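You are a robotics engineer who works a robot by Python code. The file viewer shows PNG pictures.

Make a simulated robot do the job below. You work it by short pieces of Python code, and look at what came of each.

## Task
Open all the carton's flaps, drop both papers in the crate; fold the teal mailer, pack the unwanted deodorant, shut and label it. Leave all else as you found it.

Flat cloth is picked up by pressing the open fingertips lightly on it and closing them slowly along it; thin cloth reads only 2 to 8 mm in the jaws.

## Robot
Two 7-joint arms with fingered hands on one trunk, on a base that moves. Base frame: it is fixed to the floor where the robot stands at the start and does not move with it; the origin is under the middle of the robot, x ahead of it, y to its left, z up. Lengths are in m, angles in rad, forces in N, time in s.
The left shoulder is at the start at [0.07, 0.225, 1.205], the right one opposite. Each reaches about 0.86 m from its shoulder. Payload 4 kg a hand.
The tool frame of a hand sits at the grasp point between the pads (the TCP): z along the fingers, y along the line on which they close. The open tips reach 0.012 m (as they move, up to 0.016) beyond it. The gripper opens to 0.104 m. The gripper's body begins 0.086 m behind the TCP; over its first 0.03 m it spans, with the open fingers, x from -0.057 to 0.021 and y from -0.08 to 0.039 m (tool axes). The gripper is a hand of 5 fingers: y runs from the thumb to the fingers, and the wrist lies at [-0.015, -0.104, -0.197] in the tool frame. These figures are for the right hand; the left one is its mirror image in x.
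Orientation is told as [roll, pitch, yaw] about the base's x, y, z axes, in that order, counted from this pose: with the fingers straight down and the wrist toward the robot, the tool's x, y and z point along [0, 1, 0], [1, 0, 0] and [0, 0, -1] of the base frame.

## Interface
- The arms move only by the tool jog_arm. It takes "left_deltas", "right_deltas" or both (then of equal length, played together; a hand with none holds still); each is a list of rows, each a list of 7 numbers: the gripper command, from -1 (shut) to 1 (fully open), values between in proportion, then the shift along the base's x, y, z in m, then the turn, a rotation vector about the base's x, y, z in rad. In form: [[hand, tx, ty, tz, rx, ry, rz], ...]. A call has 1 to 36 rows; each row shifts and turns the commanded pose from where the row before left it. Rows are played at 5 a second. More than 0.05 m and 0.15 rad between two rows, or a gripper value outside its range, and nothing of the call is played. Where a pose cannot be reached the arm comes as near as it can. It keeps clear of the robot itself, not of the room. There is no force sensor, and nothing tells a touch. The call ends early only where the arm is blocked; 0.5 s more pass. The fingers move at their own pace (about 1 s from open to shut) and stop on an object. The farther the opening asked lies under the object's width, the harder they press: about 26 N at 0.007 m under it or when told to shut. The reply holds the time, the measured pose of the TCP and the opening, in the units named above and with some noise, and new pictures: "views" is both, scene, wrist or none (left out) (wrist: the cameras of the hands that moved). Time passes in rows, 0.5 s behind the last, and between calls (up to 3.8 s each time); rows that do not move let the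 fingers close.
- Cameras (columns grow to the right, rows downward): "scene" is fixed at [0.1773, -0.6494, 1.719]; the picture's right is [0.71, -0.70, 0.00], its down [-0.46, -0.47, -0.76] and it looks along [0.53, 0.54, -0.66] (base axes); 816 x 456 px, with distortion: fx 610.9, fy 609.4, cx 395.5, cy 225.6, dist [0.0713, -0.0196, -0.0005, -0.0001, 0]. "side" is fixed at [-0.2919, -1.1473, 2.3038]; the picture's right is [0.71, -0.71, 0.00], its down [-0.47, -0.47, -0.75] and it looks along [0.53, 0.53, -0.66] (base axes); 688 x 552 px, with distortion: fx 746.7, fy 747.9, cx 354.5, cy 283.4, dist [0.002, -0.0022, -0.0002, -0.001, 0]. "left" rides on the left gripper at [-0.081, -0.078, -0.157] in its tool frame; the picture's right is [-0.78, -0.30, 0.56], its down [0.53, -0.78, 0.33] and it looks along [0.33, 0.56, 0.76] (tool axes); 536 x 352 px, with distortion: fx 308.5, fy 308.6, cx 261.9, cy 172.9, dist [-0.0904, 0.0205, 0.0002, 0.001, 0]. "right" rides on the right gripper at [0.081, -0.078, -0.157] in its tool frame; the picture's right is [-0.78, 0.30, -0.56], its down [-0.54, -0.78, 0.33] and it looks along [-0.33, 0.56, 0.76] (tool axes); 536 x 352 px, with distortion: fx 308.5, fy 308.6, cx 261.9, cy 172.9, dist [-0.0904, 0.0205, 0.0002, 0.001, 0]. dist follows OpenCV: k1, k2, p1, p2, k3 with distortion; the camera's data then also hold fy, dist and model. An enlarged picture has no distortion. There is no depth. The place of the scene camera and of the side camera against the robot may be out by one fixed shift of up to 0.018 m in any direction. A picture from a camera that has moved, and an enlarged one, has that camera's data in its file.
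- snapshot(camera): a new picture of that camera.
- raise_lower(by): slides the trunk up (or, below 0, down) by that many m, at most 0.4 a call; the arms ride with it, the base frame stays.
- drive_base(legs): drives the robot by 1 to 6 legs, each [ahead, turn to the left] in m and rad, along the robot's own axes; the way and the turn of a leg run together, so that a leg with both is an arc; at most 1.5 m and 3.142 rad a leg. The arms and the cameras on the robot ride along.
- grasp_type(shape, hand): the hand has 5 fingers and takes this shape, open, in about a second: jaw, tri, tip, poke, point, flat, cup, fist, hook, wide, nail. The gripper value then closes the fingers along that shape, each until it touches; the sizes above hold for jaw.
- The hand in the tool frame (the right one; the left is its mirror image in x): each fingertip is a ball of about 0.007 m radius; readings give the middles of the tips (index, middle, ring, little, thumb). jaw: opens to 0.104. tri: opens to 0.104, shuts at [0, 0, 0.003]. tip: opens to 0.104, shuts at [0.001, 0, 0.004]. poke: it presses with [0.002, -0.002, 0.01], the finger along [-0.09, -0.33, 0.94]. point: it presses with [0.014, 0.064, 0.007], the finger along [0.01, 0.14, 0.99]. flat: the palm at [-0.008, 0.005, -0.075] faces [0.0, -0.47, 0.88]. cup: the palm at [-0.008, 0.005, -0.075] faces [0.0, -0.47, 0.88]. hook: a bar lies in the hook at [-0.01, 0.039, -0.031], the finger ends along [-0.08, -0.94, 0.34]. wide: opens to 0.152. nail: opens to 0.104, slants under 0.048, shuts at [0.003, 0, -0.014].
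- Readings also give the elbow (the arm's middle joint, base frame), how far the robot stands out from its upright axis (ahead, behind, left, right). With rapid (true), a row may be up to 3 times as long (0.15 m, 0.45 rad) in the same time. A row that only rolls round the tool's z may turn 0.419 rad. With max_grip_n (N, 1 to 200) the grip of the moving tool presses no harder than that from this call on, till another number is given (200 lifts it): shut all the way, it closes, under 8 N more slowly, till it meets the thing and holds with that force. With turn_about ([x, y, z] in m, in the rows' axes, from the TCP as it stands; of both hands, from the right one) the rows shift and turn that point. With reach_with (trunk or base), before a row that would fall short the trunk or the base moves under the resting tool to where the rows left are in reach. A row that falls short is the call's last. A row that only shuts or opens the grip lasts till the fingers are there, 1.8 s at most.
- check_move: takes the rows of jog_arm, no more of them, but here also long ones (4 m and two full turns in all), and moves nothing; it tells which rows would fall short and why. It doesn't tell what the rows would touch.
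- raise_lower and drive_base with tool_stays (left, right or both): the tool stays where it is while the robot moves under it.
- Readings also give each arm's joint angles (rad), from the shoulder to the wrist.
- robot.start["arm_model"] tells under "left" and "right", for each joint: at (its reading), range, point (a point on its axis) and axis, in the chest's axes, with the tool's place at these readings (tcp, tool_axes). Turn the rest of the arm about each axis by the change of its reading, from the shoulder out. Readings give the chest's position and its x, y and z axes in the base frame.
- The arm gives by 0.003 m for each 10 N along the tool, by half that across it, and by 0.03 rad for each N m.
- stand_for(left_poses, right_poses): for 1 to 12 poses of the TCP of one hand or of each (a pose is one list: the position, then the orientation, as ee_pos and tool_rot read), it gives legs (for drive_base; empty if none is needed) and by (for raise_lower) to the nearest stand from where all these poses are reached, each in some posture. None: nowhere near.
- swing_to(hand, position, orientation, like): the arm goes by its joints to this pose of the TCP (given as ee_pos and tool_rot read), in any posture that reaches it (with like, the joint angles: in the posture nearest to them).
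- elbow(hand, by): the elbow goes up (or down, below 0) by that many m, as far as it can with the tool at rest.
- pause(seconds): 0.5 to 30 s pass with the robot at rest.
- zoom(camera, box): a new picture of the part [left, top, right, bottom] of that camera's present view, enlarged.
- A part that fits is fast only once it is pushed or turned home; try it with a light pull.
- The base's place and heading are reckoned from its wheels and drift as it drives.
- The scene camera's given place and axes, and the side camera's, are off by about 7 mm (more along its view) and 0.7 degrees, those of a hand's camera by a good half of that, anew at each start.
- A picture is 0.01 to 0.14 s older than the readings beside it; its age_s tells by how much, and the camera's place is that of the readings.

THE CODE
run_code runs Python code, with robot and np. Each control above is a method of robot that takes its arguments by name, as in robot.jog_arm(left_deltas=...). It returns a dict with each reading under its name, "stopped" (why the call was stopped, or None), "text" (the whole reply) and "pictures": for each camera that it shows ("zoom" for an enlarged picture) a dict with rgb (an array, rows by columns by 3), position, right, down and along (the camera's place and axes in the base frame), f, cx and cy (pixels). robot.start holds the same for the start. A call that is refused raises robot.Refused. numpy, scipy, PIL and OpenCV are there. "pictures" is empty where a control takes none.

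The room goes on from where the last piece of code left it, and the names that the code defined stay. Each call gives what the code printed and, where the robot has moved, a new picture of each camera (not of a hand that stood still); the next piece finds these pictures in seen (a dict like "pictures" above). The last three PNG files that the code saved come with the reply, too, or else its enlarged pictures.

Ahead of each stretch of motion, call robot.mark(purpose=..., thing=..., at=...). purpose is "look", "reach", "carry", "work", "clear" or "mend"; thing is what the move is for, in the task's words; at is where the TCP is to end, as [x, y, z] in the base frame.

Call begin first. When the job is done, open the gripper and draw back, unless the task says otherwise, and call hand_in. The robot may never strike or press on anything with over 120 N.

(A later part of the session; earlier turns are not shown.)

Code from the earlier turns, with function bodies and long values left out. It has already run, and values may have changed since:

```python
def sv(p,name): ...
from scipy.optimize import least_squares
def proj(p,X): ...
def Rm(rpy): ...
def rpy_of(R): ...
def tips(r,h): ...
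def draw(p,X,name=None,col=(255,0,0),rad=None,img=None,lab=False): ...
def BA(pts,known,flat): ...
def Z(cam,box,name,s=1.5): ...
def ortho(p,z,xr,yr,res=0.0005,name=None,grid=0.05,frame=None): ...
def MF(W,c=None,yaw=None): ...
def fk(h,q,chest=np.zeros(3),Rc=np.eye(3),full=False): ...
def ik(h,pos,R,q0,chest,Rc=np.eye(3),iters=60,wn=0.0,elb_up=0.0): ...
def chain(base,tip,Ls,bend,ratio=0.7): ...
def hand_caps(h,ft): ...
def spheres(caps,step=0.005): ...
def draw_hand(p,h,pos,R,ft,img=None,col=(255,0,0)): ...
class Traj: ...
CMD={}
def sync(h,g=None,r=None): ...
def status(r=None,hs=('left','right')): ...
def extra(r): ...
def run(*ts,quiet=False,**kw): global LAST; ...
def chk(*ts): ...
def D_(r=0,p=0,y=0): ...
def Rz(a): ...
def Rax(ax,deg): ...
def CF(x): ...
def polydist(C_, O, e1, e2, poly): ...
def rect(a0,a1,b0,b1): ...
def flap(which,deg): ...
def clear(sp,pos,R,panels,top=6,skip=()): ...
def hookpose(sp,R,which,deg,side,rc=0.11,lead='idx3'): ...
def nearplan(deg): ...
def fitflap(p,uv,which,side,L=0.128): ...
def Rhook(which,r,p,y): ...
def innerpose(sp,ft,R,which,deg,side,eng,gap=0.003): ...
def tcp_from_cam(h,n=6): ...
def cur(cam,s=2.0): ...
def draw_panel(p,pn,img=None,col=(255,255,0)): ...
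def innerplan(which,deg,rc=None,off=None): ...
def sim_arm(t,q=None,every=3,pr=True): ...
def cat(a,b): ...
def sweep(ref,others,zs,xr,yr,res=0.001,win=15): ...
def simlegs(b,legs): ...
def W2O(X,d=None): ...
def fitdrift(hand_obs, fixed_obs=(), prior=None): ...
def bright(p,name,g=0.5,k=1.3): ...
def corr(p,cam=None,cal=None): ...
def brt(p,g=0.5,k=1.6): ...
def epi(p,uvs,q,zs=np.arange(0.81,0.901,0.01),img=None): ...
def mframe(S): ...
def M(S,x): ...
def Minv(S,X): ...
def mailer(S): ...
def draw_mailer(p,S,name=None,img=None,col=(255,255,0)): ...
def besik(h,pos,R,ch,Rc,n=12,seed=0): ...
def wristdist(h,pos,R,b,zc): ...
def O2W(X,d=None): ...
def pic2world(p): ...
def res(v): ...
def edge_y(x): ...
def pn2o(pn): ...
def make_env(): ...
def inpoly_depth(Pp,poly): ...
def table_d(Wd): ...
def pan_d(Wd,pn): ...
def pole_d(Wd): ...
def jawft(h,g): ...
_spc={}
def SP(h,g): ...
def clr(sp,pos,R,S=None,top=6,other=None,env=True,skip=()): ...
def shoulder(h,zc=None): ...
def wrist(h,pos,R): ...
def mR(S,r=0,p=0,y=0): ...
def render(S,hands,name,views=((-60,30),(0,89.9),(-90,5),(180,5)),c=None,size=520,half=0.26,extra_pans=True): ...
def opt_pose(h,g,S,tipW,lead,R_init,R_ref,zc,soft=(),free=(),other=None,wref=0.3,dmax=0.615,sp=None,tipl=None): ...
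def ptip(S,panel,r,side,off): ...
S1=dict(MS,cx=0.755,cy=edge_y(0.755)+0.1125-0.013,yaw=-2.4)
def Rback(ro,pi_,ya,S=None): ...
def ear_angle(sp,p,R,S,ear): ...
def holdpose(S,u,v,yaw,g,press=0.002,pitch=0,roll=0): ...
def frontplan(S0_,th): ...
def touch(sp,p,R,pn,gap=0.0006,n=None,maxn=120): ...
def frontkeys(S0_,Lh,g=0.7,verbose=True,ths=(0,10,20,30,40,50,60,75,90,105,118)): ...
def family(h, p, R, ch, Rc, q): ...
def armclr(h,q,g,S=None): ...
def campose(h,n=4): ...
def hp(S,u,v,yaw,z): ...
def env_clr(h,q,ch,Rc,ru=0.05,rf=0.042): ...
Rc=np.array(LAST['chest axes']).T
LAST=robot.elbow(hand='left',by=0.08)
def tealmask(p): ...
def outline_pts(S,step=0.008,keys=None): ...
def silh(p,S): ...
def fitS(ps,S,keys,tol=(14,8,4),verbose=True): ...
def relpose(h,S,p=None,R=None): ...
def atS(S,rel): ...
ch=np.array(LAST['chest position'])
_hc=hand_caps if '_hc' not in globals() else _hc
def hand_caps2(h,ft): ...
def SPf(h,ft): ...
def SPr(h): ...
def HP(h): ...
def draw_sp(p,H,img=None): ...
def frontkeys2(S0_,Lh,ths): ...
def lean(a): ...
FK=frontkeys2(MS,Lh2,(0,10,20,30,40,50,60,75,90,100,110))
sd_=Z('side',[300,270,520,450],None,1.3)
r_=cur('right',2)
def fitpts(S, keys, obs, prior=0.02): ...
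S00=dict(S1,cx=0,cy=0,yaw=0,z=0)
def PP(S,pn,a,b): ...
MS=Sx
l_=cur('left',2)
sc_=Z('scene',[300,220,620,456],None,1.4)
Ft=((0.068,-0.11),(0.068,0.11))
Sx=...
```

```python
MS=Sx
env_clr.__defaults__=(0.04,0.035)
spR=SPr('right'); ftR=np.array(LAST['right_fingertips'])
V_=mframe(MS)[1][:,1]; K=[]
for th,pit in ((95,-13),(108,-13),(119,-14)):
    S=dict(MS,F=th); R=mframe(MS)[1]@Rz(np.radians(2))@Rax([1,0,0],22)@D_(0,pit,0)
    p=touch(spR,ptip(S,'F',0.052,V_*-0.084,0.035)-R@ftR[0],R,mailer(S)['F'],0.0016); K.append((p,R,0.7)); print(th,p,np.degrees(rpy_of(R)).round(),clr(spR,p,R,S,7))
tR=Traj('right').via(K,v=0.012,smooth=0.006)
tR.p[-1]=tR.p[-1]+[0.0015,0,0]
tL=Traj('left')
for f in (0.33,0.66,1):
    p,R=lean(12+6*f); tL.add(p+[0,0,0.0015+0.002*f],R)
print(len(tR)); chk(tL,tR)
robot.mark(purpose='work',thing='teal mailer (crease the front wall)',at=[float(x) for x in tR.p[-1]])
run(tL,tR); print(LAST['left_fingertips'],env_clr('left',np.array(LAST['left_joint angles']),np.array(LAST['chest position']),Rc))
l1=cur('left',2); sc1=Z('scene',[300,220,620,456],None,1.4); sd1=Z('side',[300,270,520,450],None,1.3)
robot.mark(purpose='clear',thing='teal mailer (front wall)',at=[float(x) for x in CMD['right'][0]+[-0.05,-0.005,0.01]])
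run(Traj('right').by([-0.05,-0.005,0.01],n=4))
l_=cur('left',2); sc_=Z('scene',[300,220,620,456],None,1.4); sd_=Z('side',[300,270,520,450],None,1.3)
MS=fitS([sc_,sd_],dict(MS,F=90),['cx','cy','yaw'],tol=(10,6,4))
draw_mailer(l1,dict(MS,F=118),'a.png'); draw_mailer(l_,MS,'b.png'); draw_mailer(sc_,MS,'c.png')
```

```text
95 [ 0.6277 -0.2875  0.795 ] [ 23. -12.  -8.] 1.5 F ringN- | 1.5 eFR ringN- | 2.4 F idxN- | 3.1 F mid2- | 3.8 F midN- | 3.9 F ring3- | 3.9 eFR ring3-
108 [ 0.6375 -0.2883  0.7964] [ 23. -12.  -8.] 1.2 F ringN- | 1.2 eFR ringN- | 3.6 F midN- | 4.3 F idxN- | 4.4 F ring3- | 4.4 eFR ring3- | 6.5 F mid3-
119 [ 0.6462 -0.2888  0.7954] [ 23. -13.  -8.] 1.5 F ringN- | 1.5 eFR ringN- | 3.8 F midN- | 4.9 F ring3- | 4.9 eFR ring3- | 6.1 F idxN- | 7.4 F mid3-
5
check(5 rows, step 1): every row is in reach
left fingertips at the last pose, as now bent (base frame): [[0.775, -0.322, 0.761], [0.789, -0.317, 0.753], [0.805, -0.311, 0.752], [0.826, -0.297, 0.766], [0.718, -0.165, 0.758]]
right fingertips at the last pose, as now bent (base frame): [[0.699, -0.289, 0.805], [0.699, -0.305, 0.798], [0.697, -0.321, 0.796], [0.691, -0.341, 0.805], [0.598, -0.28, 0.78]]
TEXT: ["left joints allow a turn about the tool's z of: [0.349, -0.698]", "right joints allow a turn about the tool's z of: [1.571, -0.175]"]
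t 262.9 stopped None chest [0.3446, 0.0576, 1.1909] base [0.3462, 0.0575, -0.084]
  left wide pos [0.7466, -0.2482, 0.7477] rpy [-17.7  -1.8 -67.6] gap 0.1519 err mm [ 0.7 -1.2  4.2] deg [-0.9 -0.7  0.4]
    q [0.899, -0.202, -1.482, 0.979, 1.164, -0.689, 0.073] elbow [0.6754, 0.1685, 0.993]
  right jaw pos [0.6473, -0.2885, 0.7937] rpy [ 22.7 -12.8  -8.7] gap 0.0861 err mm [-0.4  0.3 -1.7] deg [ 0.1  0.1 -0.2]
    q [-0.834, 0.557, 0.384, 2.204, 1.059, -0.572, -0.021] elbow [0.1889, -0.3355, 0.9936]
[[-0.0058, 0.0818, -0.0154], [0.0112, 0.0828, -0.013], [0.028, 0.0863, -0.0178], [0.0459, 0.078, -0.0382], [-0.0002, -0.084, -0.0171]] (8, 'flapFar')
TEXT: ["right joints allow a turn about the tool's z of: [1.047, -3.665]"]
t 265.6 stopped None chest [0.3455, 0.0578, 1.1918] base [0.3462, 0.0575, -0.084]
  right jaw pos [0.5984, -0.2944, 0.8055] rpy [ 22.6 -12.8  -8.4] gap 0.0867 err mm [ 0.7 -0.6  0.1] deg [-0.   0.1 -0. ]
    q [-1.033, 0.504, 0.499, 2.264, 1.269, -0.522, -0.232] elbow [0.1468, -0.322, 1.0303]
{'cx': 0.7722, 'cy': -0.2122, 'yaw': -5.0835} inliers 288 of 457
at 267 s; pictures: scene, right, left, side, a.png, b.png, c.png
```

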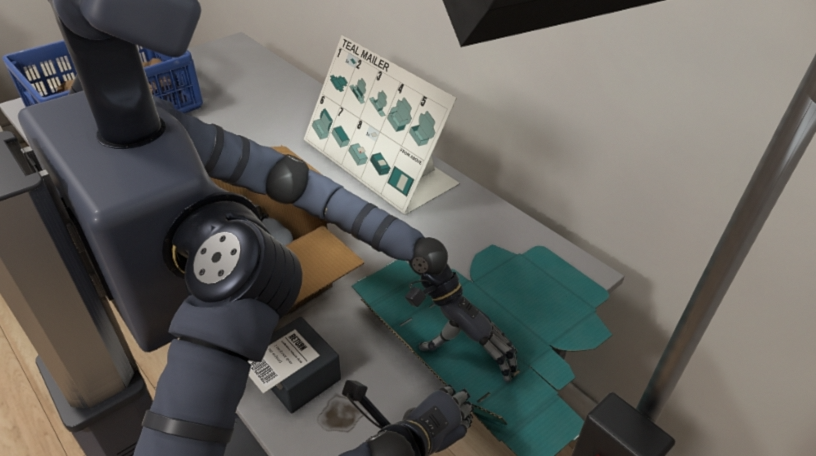

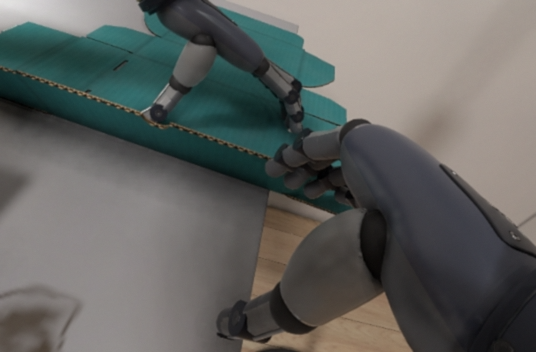

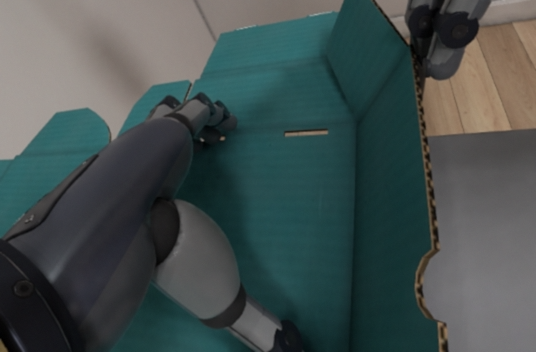

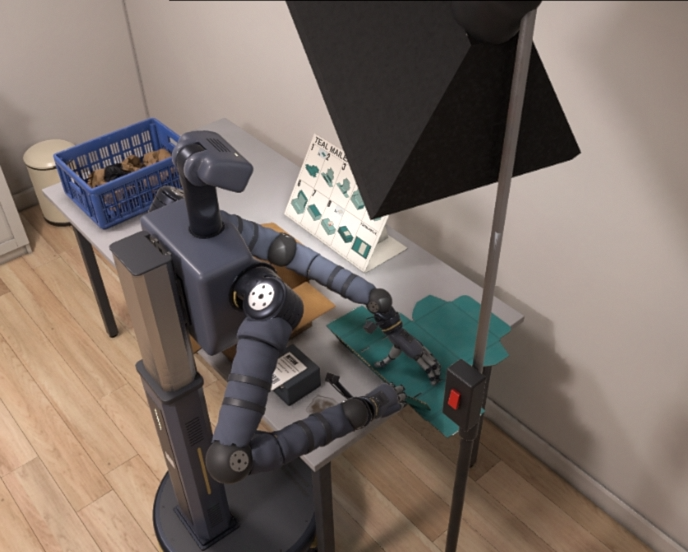

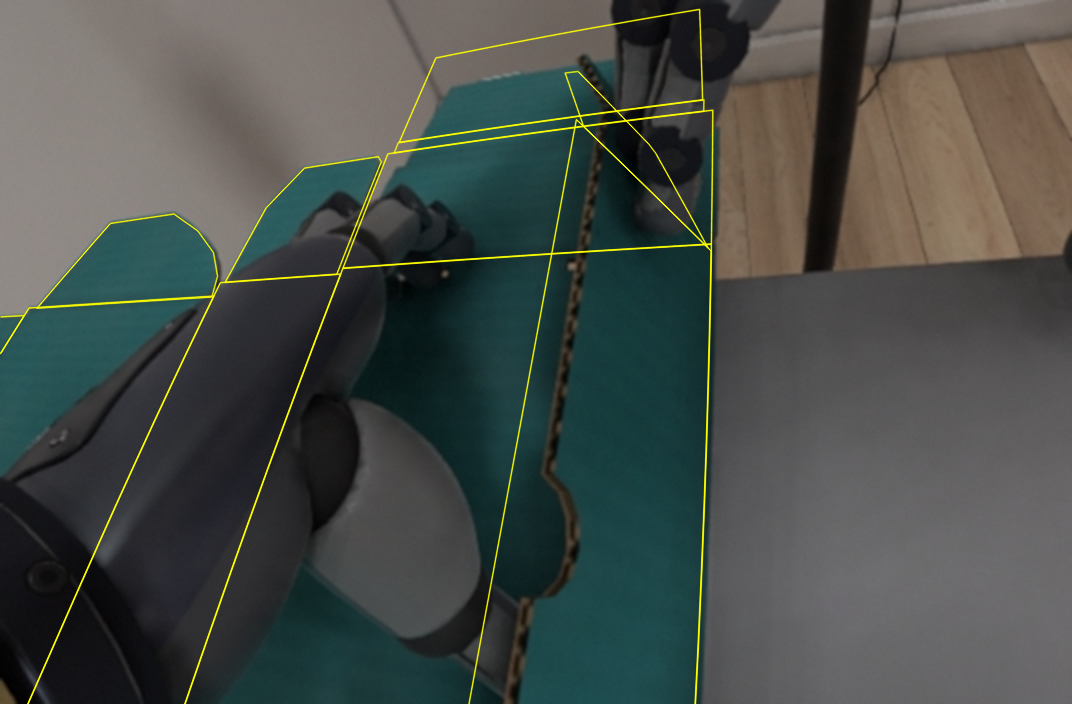

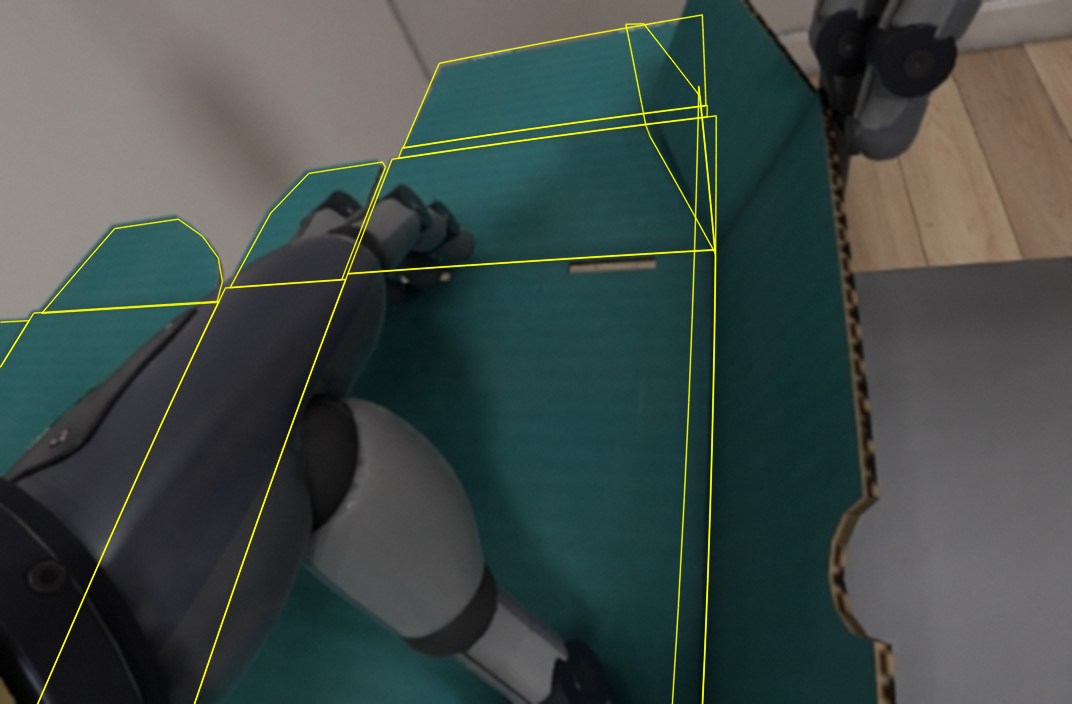

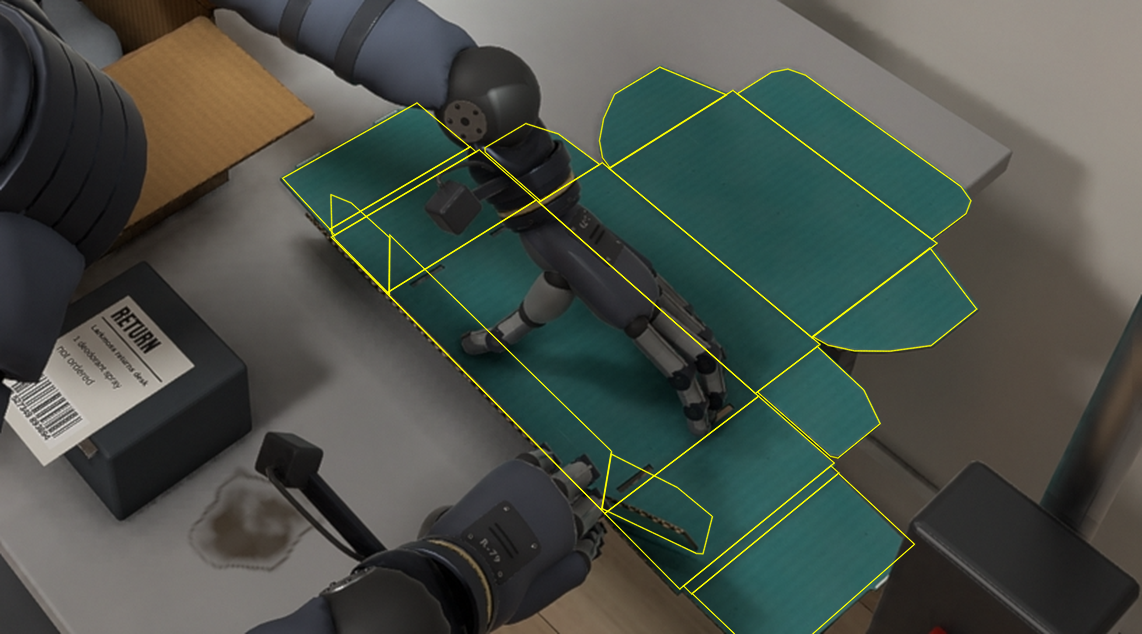

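```python
Sa=fitpts(dict(MS,F=112),['F'],[(l1,(573,300),'F',Ft),(l1,(515,680),'F',Ft),(l1,(594,170),'F',Ft)])
l_=cur('left',2); r_=cur('right',2)
MS=fitpts(dict(MS,F=60),['F','eFR'],[(l_,(852,300),'F',Ft),(l_,(884,680),'F',Ft),(l_,(838,170),'F',Ft),(sc_,(450,358),'F',Ft),(sc_,(668,522),'eFR',(0.045,0.062)),(sc_,(697,546),'eFR',(0.07,0.049))])
print(clr(*HP('right'),MS,6))
bright(Z('left',[370,0,520,110],None,1.6),'a.png',0.7,1.2); bright(Z('side',[365,365,445,440],None,1.4),'b.png',0.7,1.2); draw_mailer(l_,MS,'c.png')
```

```text
{'F': 110.0986} [ 1. -1. -0.]
{'F': 62.5232, 'eFR': 16.539} [ -1.   2.  -3.   1. -29.  -2. -17.  -2.]
-0.5 F idxN- | 1.1 F mid3- | 2.6 F midN- | 2.8 F idx3- | 3.3 eFR mid3- | 4.5 eFR midN-
at 273 s; pictures: a.png, b.png, c.png
```

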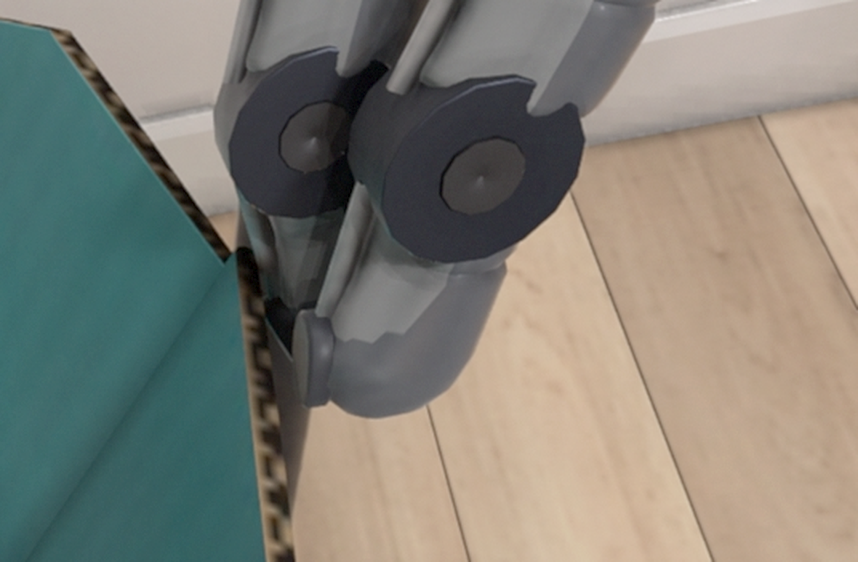

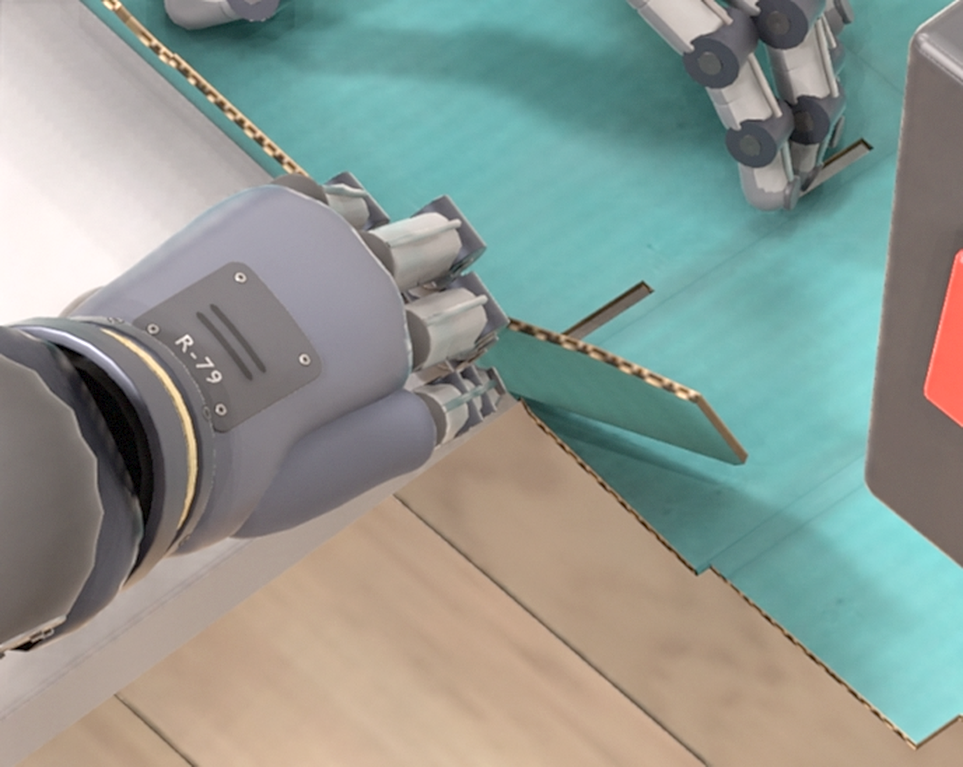

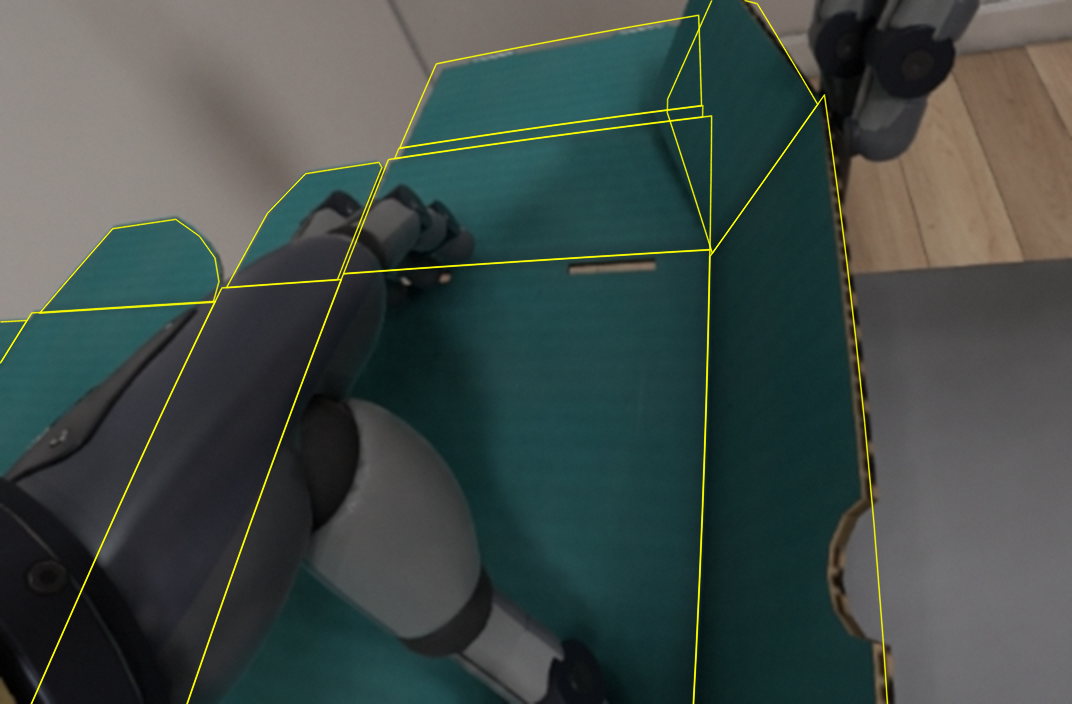

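```python
run(Traj('right').by([-0.025,0,0.006],n=2))
l_=cur('left',2); r_=cur('right',2); sd_=Z('side',[300,270,520,450],None,1.3)
draw_mailer(l_,dict(MS,F=55),'a.png'); draw_mailer(r_,dict(MS,F=55),'b.png'); draw_mailer(sd_,dict(MS,F=55),'c.png')
print([ear_angle(spR,p,R,dict(MS,F=th,cx=0.7633,cy=-0.2129,yaw=-3.85),'eFR') for th,p,R in FK])
```

```text
TEXT: ["right joints allow a turn about the tool's z of: [0.698, -3.665]"]
t 277.9 stopped None chest [0.345, 0.0578, 1.1913] base [0.3462, 0.0575, -0.084]
  right jaw pos [0.5746, -0.2923, 0.8117] rpy [ 22.5 -12.9  -8.4] gap 0.0864 err mm [1.9 1.5 0.3] deg [-0.1  0.1  0. ]
    q [-1.063, 0.37, 0.581, 2.297, 1.372, -0.621, -0.394] elbow [0.1274, -0.2782, 1.0273]
[28, 60, 62, None, None, None, None, 14, 0, 0, 6]
at 279 s; pictures: scene, right, side, a.png, b.png, c.png
```

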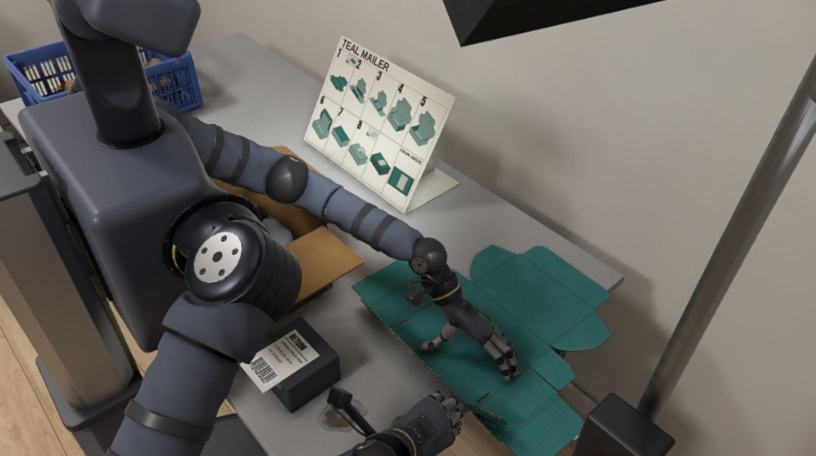

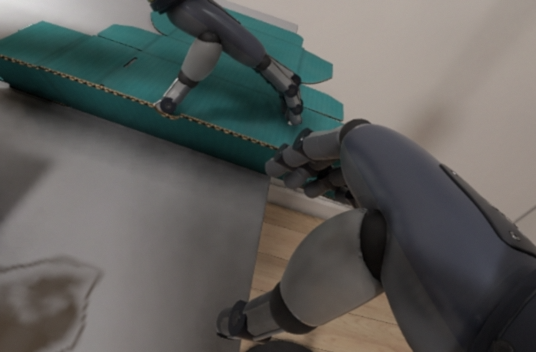

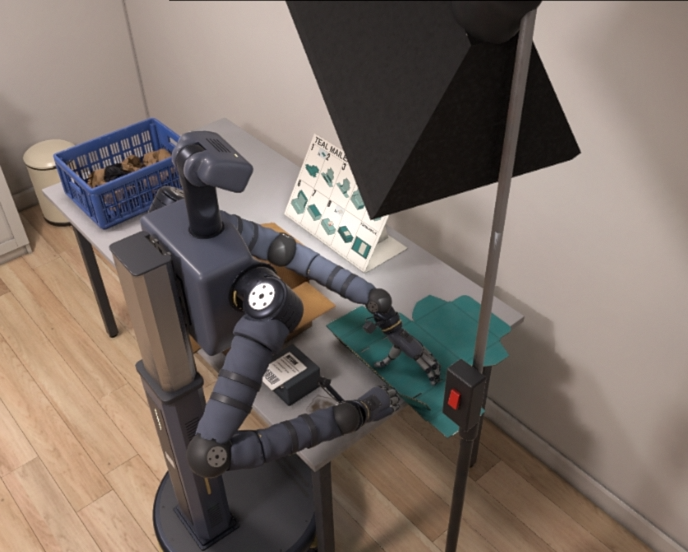

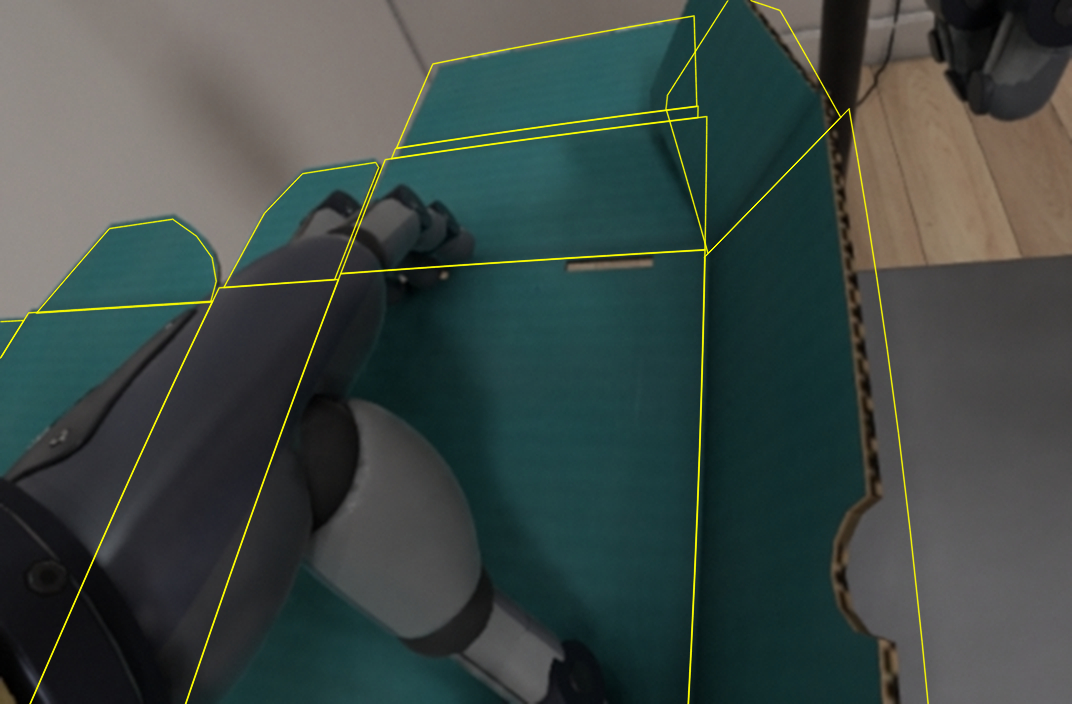

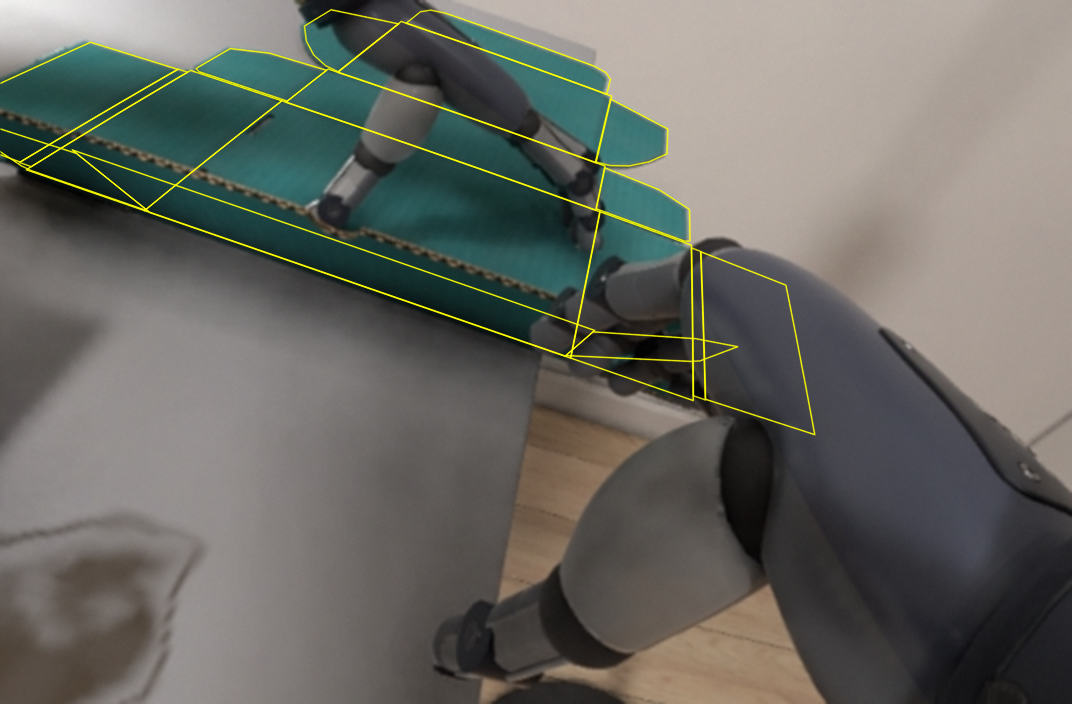

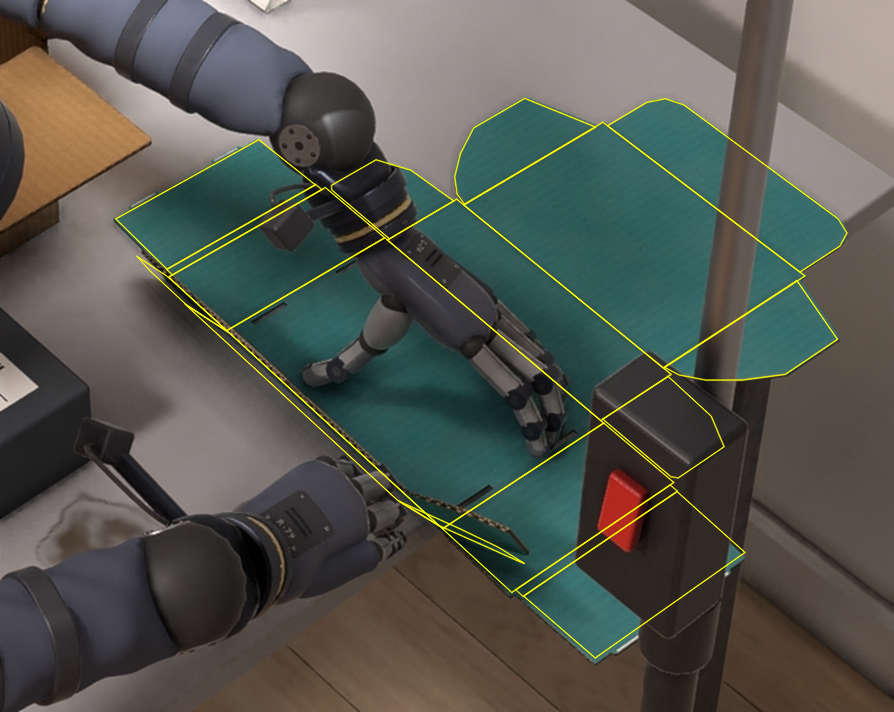

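```python
MS=fitS([sd_,Z('scene',[300,220,620,456],None,1.4),l_],dict(MS,F=62,eFR=22),['cx','cy','yaw'],tol=(8,4))
def hand_caps2(h,ft):
    caps=_hc(h,ft); out=list(caps)
    for n,a,b,r in caps:
        if n in('idx3','mid3','ring3','lit3','th3'):
            d=(b-a)/np.linalg.norm(b-a); o=np.cross(d,[1,0,0])*(-1 if n=='th3' else 1); o/=np.linalg.norm(o)
            c=b+d*0.0055+o*0.0075; out.append((n[:-1]+'N',c-[0.003,0,0],c+[0.003,0,0],0.0011))
        if n=='th1': out.append(('th1',a+(b-a)*0.25,a+(b-a)*0.6,0.018))
    return out
_spc.clear()
def SP(h,g):
    k=(h,round(g,2))
    if k not in _spc: _spc[k]=SPf(h,jawft(h,k[1]))
    return _spc[k]
ftW=np.array([[-0.0058,0.0825,-0.0146],[0.0109,0.0829,-0.0128],[0.0271,0.083,-0.017],[0.0459,0.078,-0.0382],[-0.0014,-0.0843,-0.0152]]); spW=SPf('left',ftW)
def hpw(S,u,v,yaw,z,roll=0):
    p=M(S,[u,v,0]); p[2]=z; return p,mR(dict(S,roll=0,pitch=0),roll,-0.4,yaw)
pH1,RH1=hpw(MS,0.030,0.035,-78,0.7368); H1=(spW,pH1+[0,0,0.0075],RH1)
print([Minv(MS,x).round(3) for x in pH1+ftW@RH1.T])
for th in (110,125,140): print(th,clr(*H1,dict(MS,F=th),4,skip=('base','table','R','L','B','eBR','eBL')))
spR=SPr('right'); ftR=np.array(LAST['right_fingertips']); V_=mframe(MS)[1][:,1]; K=[]
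for th,pit,v in ((62,-16,-0.074),(80,-14,-0.070),(100,-12,-0.067),(115,-11,-0.066),(128,-10,-0.066),(141,-10,-0.066)):
    S=dict(MS,F=th); R=mframe(MS)[1]@Rz(np.radians(6))@Rax([1,0,0],13)@D_(0,pit,0)
    p=touch(spR,ptip(S,'F',0.052,V_*v,0.035)-R@ftR[0],R,mailer(S)['F'],0.0016 if th>62 else 0.004); K.append((p,R,0.7)); print(th,p,np.degrees(rpy_of(R)).round(),clr(spR,p,R,S,9,other=H1))
tL=Traj('left').via([(CMD['left'][0]+[0.004,0.004,0.02],None,1),(pH1+[-0.004,-0.006,0.024],RH1,1),(pH1+[0,0,0.012],RH1,1)],v=0.03,smooth=0.01,ease=(True,False)).to(pH1,n=2)
o=sim_arm(tL,every=2); print([env_clr('left',q,ch,Rc) for q,e in o]); print([clr(spW,p,R,MS,1,skip=('base','table','R','L','B')) for p,R in zip(tL.p,tL.R)]); chk(tL)
```

```text
{'cx': 0.7724, 'cy': -0.2112, 'yaw': -5.4146} inliers 322 of 574
[array([ 0.041, -0.047,  0.001]), array([ 0.058, -0.044, -0.001]), array([ 0.074, -0.04 ,  0.003]), array([ 0.091, -0.031,  0.024]), array([0.011, 0.117, 0.   ])]
110 
125 28.3 F th1+ | 31.8 F th2+ | 36.3 eFL th1+ | 37.2 eFL th2+
140 17.2 F th1+ | 18.4 F th2+ | 22.9 eFL th2+ | 25.4 F th3+
62 [ 0.5972 -0.2777  0.7751] [ 14. -16.  -3.] -0.0 table th3+ | 0.1 table thN+ | 3.8 F mid2- | 3.9 F ring2- | 4.3 eFR ring2- | 6.7 F ring3- | 6.7 eFR ring3- | 6.9 F mid3- | 9.6 F idx2-
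80 [ 0.6161 -0.2759  0.79  ] [ 13. -14.  -3.] 1.5 F ring2- | 2.1 F mid2- | 2.7 eFR ring2- | 3.3 F ring3- | 3.9 F mid3- | 4.5 eFR ring3- | 5.2 eFR litN- | 5.4 F litN- | 5.8 F ringN-
100 [ 0.6351 -0.2751  0.7974] [ 13. -12.  -2.] 1.5 F ringN- | 3.7 F midN- | 4.0 F ring2- | 4.0 F ring3- | 4.6 F idxN- | 4.9 F mid2- | 5.2 F litN- | 5.2 eFR litN- | 5.9 F mid3-
115 [ 0.6478 -0.2755  0.7988] [ 13. -11.  -2.] 1.4 F ringN- | 3.5 F midN- | 4.9 F ring3- | 5.6 F idxN- | 6.8 F mid3- | 8.5 F ring2- | 8.9 F litN- | 8.9 eFR litN- | 9.5 F idx3-
128 [ 0.6594 -0.2768  0.7972] [ 13. -10.  -2.] 1.2 F ringN- | 3.1 F midN- | 5.0 F ring3- | 6.2 F idxN- | 6.9 F mid3- | 10.0 F idx3- | 10.5 eFR ring3- | 10.7 eFR ringN+ | 11.5 F litN-
141 [ 0.6706 -0.2779  0.7919] [ 13. -10.  -2.] 1.3 F ringN- | 2.8 F midN- | 5.0 F ring3- | 6.6 F mid3- | 6.8 F idxN- | 10.0 F idx3- | 10.5 eFR ring3- | 10.7 eFR ringN+ | 14.3 F litN-
left 0 [ 0.746 -0.247  0.744] [ 0.9  -0.21 -1.48  0.95  1.19 -0.7   0.05] 0.0 [0.676 0.166 0.995]
left 2 [ 0.763 -0.229  0.763] [ 0.96 -0.16 -1.49  1.05  1.18 -0.75  0.02] 0.0 [0.692 0.183 1.007]
left 4 [ 0.794 -0.194  0.761] [ 1.01 -0.09 -1.53  1.1   1.18 -0.76 -0.17] 0.0 [0.706 0.205 1.018]
left 6 [ 0.806 -0.179  0.743] [ 0.99 -0.07 -1.54  1.08  1.19 -0.73 -0.27] 0.0001 [0.704 0.211 1.013]
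left 7 [ 0.806 -0.179  0.737] [ 0.99 -0.07 -1.55  1.06  1.2  -0.72 -0.28] 0.0001 [0.702 0.209 1.011]
[(10, 'flapFar'), (18, 'flapFar'), (26, 'flapFar'), (31, 'flapFar'), (35, 'flapFar'), (28, 'flapFar'), (24, 'flapFar'), (20, 'flapFar')]
['7.8 F th3+', '17.0 F th3+', '32.9 eBR ringN+', '', '', '', '', '']
check(7 rows, step 1): every row is in reach
left fingertips at the last pose, as now bent (base frame): [[0.808, -0.26, 0.752], [0.825, -0.259, 0.751], [0.841, -0.257, 0.753], [0.859, -0.25, 0.775], [0.795, -0.095, 0.752]]
at 286 s; pictures: scene, side, 260_zoom.png
```

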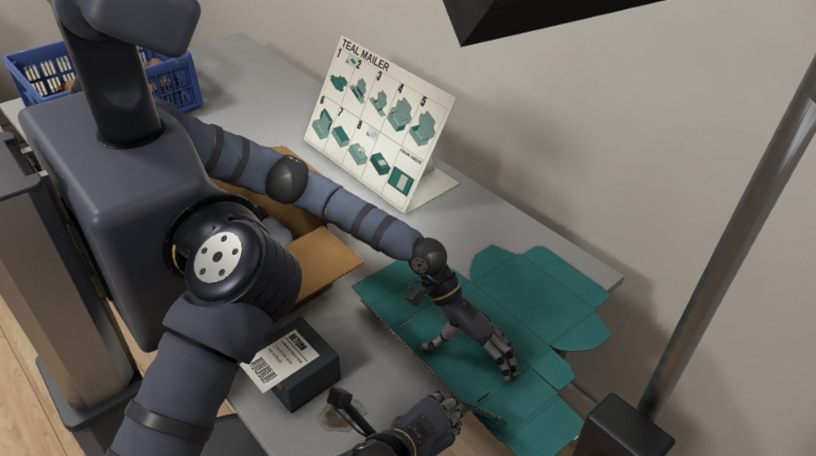

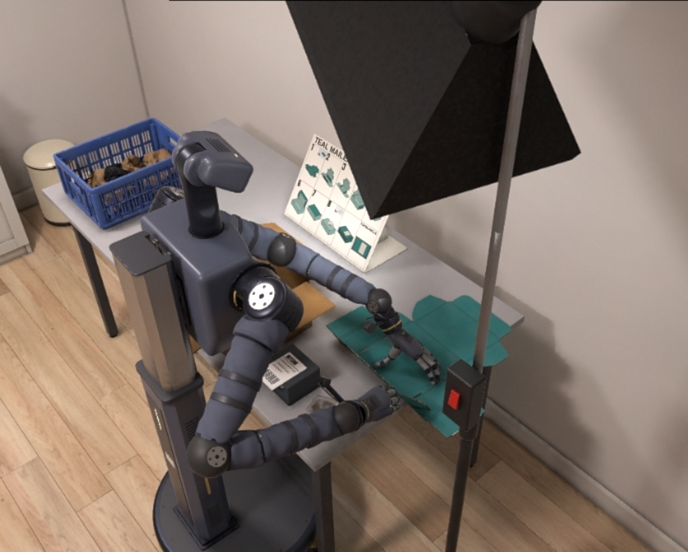

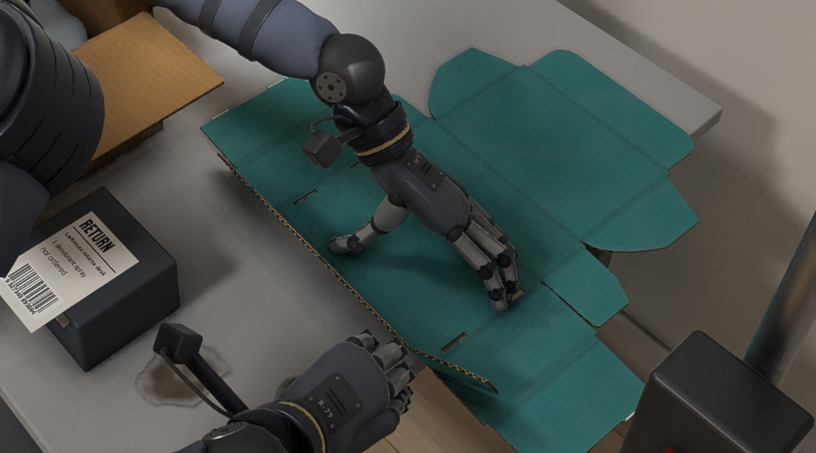

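```python
pH1,RH1=hpw(MS,0.025,0.028,-78,0.7368); H1=(spW,pH1+[0,0,0.0075],RH1)
K=[]
for th,pit,v,r in ((62,-9,-0.072,0.052),(80,-10,-0.070,0.052),(100,-10,-0.067,0.052),(115,-10,-0.066,0.053),(128,-10,-0.066,0.053),(142,-10,-0.066,0.053)):
    S=dict(MS,F=th); R=mframe(MS)[1]@Rz(np.radians(0))@Rax([1,0,0],10)@D_(0,pit,0)
    p=touch(spR,ptip(S,'F',r,V_*v,0.035)-R@ftR[0],R,mailer(S)['F'],0.0016 if th>62 else 0.006)
    if th==62: p[2]=max(p[2],0.783)
    K.append((p,R,0.7)); print(th,p,np.degrees(rpy_of(R)).round(),clr(spR,p,R,S,6,other=H1))
tL=Traj('left').via([(CMD['left'][0]+[0.004,0.004,0.02],None,1),(pH1+[-0.004,-0.006,0.024],RH1,1),(pH1+[0,0,0.012],RH1,1)],v=0.03,smooth=0.01,ease=(True,False)).to(pH1,n=2)
tR=Traj('right').to(K[0][0]+[-0.006,0,0],K[0][1],n=len(tL)).via(K,v=0.013,smooth=0.006)
chk(tL,tR)
robot.mark(purpose='work',thing='teal mailer (crease the front wall deeper)',at=[float(x) for x in tR.p[-1]])
run(tL,tR); print(LAST['left_fingertips'],LAST['right_fingertips'],env_clr('left',np.array(LAST['left_joint angles']),np.array(LAST['chest position']),Rc))
l1=cur('left',2); sc1=Z('scene',[300,220,620,456],None,1.4)
robot.mark(purpose='clear',thing='teal mailer (front wall)',at=[float(x) for x in K[1][0]+[-0.012,-0.02,0.004]])
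run(Traj('right').via([(K[3][0]+[-0.004,0,0.003],None,0.7),(K[1][0]+[-0.012,-0.02,0.004],None,0.7)],v=0.02,smooth=0.008))
l_=cur('left',2); sc_=Z('scene',[300,220,620,456],None,1.4); sd_=Z('side',[300,270,520,450],None,1.3)
MS=fitS([sc_,sd_],dict(MS,F=88),['cx','cy','yaw'],tol=(10,6,4))
draw_mailer(sc1,dict(MS,F=140),'a.png'); draw_mailer(l_,MS,'b.png'); draw_mailer(sc_,MS,'c.png')
```

```text
62 [ 0.5935 -0.2718  0.783 ] [10. -9. -7.] 5.0 F mid2- | 6.0 F ring2- | 7.0 eFR ring2- | 8.2 F mid3- | 8.6 F ring3- | 9.1 eFR ring3-
80 [ 0.6168 -0.2718  0.7939] [ 10. -10.  -7.] 1.3 F mid2- | 2.1 F ring2- | 3.1 F mid3- | 3.5 eFR ring2- | 3.9 F ring3- | 5.3 eFR ring3-
100 [ 0.638  -0.2708  0.7988] [ 10. -10.  -7.] 1.4 F idxN- | 1.9 F ringN- | 2.4 F midN- | 3.0 F mid2- | 4.0 F ring2- | 4.1 F ring3-
115 [ 0.6515 -0.2711  0.7992] [ 10. -10.  -7.] 1.5 F ringN- | 1.7 F midN- | 1.9 F idxN- | 4.7 F mid3- | 4.7 F ring3- | 5.5 F idx3-
128 [ 0.6628 -0.2722  0.7958] [ 10. -10.  -7.] 1.2 F midN- | 1.2 F ringN- | 2.5 F idxN- | 4.8 F mid3- | 4.9 F ring3- | 6.0 F idx3-
142 [ 0.674  -0.2732  0.7895] [ 10. -10.  -7.] 1.3 F midN- | 1.6 F ringN- | 3.6 F idxN- | 4.9 F mid3- | 5.1 F ring3- | 6.5 F idx3-
check(16 rows, step 1): every row is in reach
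left fingertips at the last pose, as now bent (base frame): [[0.802, -0.267, 0.752], [0.819, -0.266, 0.751], [0.835, -0.265, 0.754], [0.854, -0.257, 0.775], [0.79, -0.101, 0.752]]
right fingertips at the last pose, as now bent (base frame): [[0.726, -0.273, 0.795], [0.724, -0.29, 0.793], [0.723, -0.306, 0.793], [0.717, -0.323, 0.806], [0.624, -0.266, 0.777]]
TEXT: ["left joints allow a turn about the tool's z of: [0.524, -1.222]", "right joints allow a turn about the tool's z of: [0.524, -4.014]"]
t 293.8 stopped None chest [0.3435, 0.058, 1.1925] base [0.3461, 0.0575, -0.084]
  left wide pos [0.7991, -0.187, 0.7447] rpy [  0.5  -1.  -83.2] gap 0.152 err mm [-0.8 -1.3  7.9] deg [-0.5 -0.5  0.2]
    q [0.998, -0.08, -1.564, 1.077, 1.175, -0.703, -0.23] elbow [0.7041, 0.2055, 1.0143]
  right jaw pos [0.6723, -0.2716, 0.7913] rpy [10.  -9.8 -7.4] gap 0.0857 err mm [-1.7  1.6  1.8] deg [-0.1  0.1 -0.2]
    q [-0.579, 0.255, 0.34, 2.299, 0.599, -0.967, -0.03] elbow [0.2316, -0.2489, 0.9154]
[[-0.0058, 0.0818, -0.0154], [0.0118, 0.0835, -0.014], [0.0265, 0.0836, -0.0172], [0.0459, 0.078, -0.0382], [-0.0001, -0.0834, -0.0155]] [[0.0057, 0.05, 0.004], [-0.0106, 0.048, 0.0042], [-0.0272, 0.0495, -0.0001], [-0.0418, 0.0513, -0.016], [-0.0008, -0.0526, 0.003]] (25, 'flapFar')
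TEXT: ["right joints allow a turn about the tool's z of: [0.524, -4.014]"]
t 296.1 stopped None chest [0.3453, 0.0572, 1.1915] base [0.3462, 0.0575, -0.084]
  right jaw pos [0.6052, -0.2913, 0.7974] rpy [10.1 -9.7 -7.2] gap 0.0875 err mm [ 0.4  0.5 -0.5] deg [-0.1  0.1 -0.1]
    q [-0.846, 0.265, 0.49, 2.37, 0.813, -0.833, -0.148] elbow [0.1633, -0.2484, 0.9683]
{'cx': 0.7727, 'cy': -0.2133, 'yaw': -4.2724} inliers 291 of 461
at 297 s; pictures: scene, right, left, side, a.png, b.png, c.png
```

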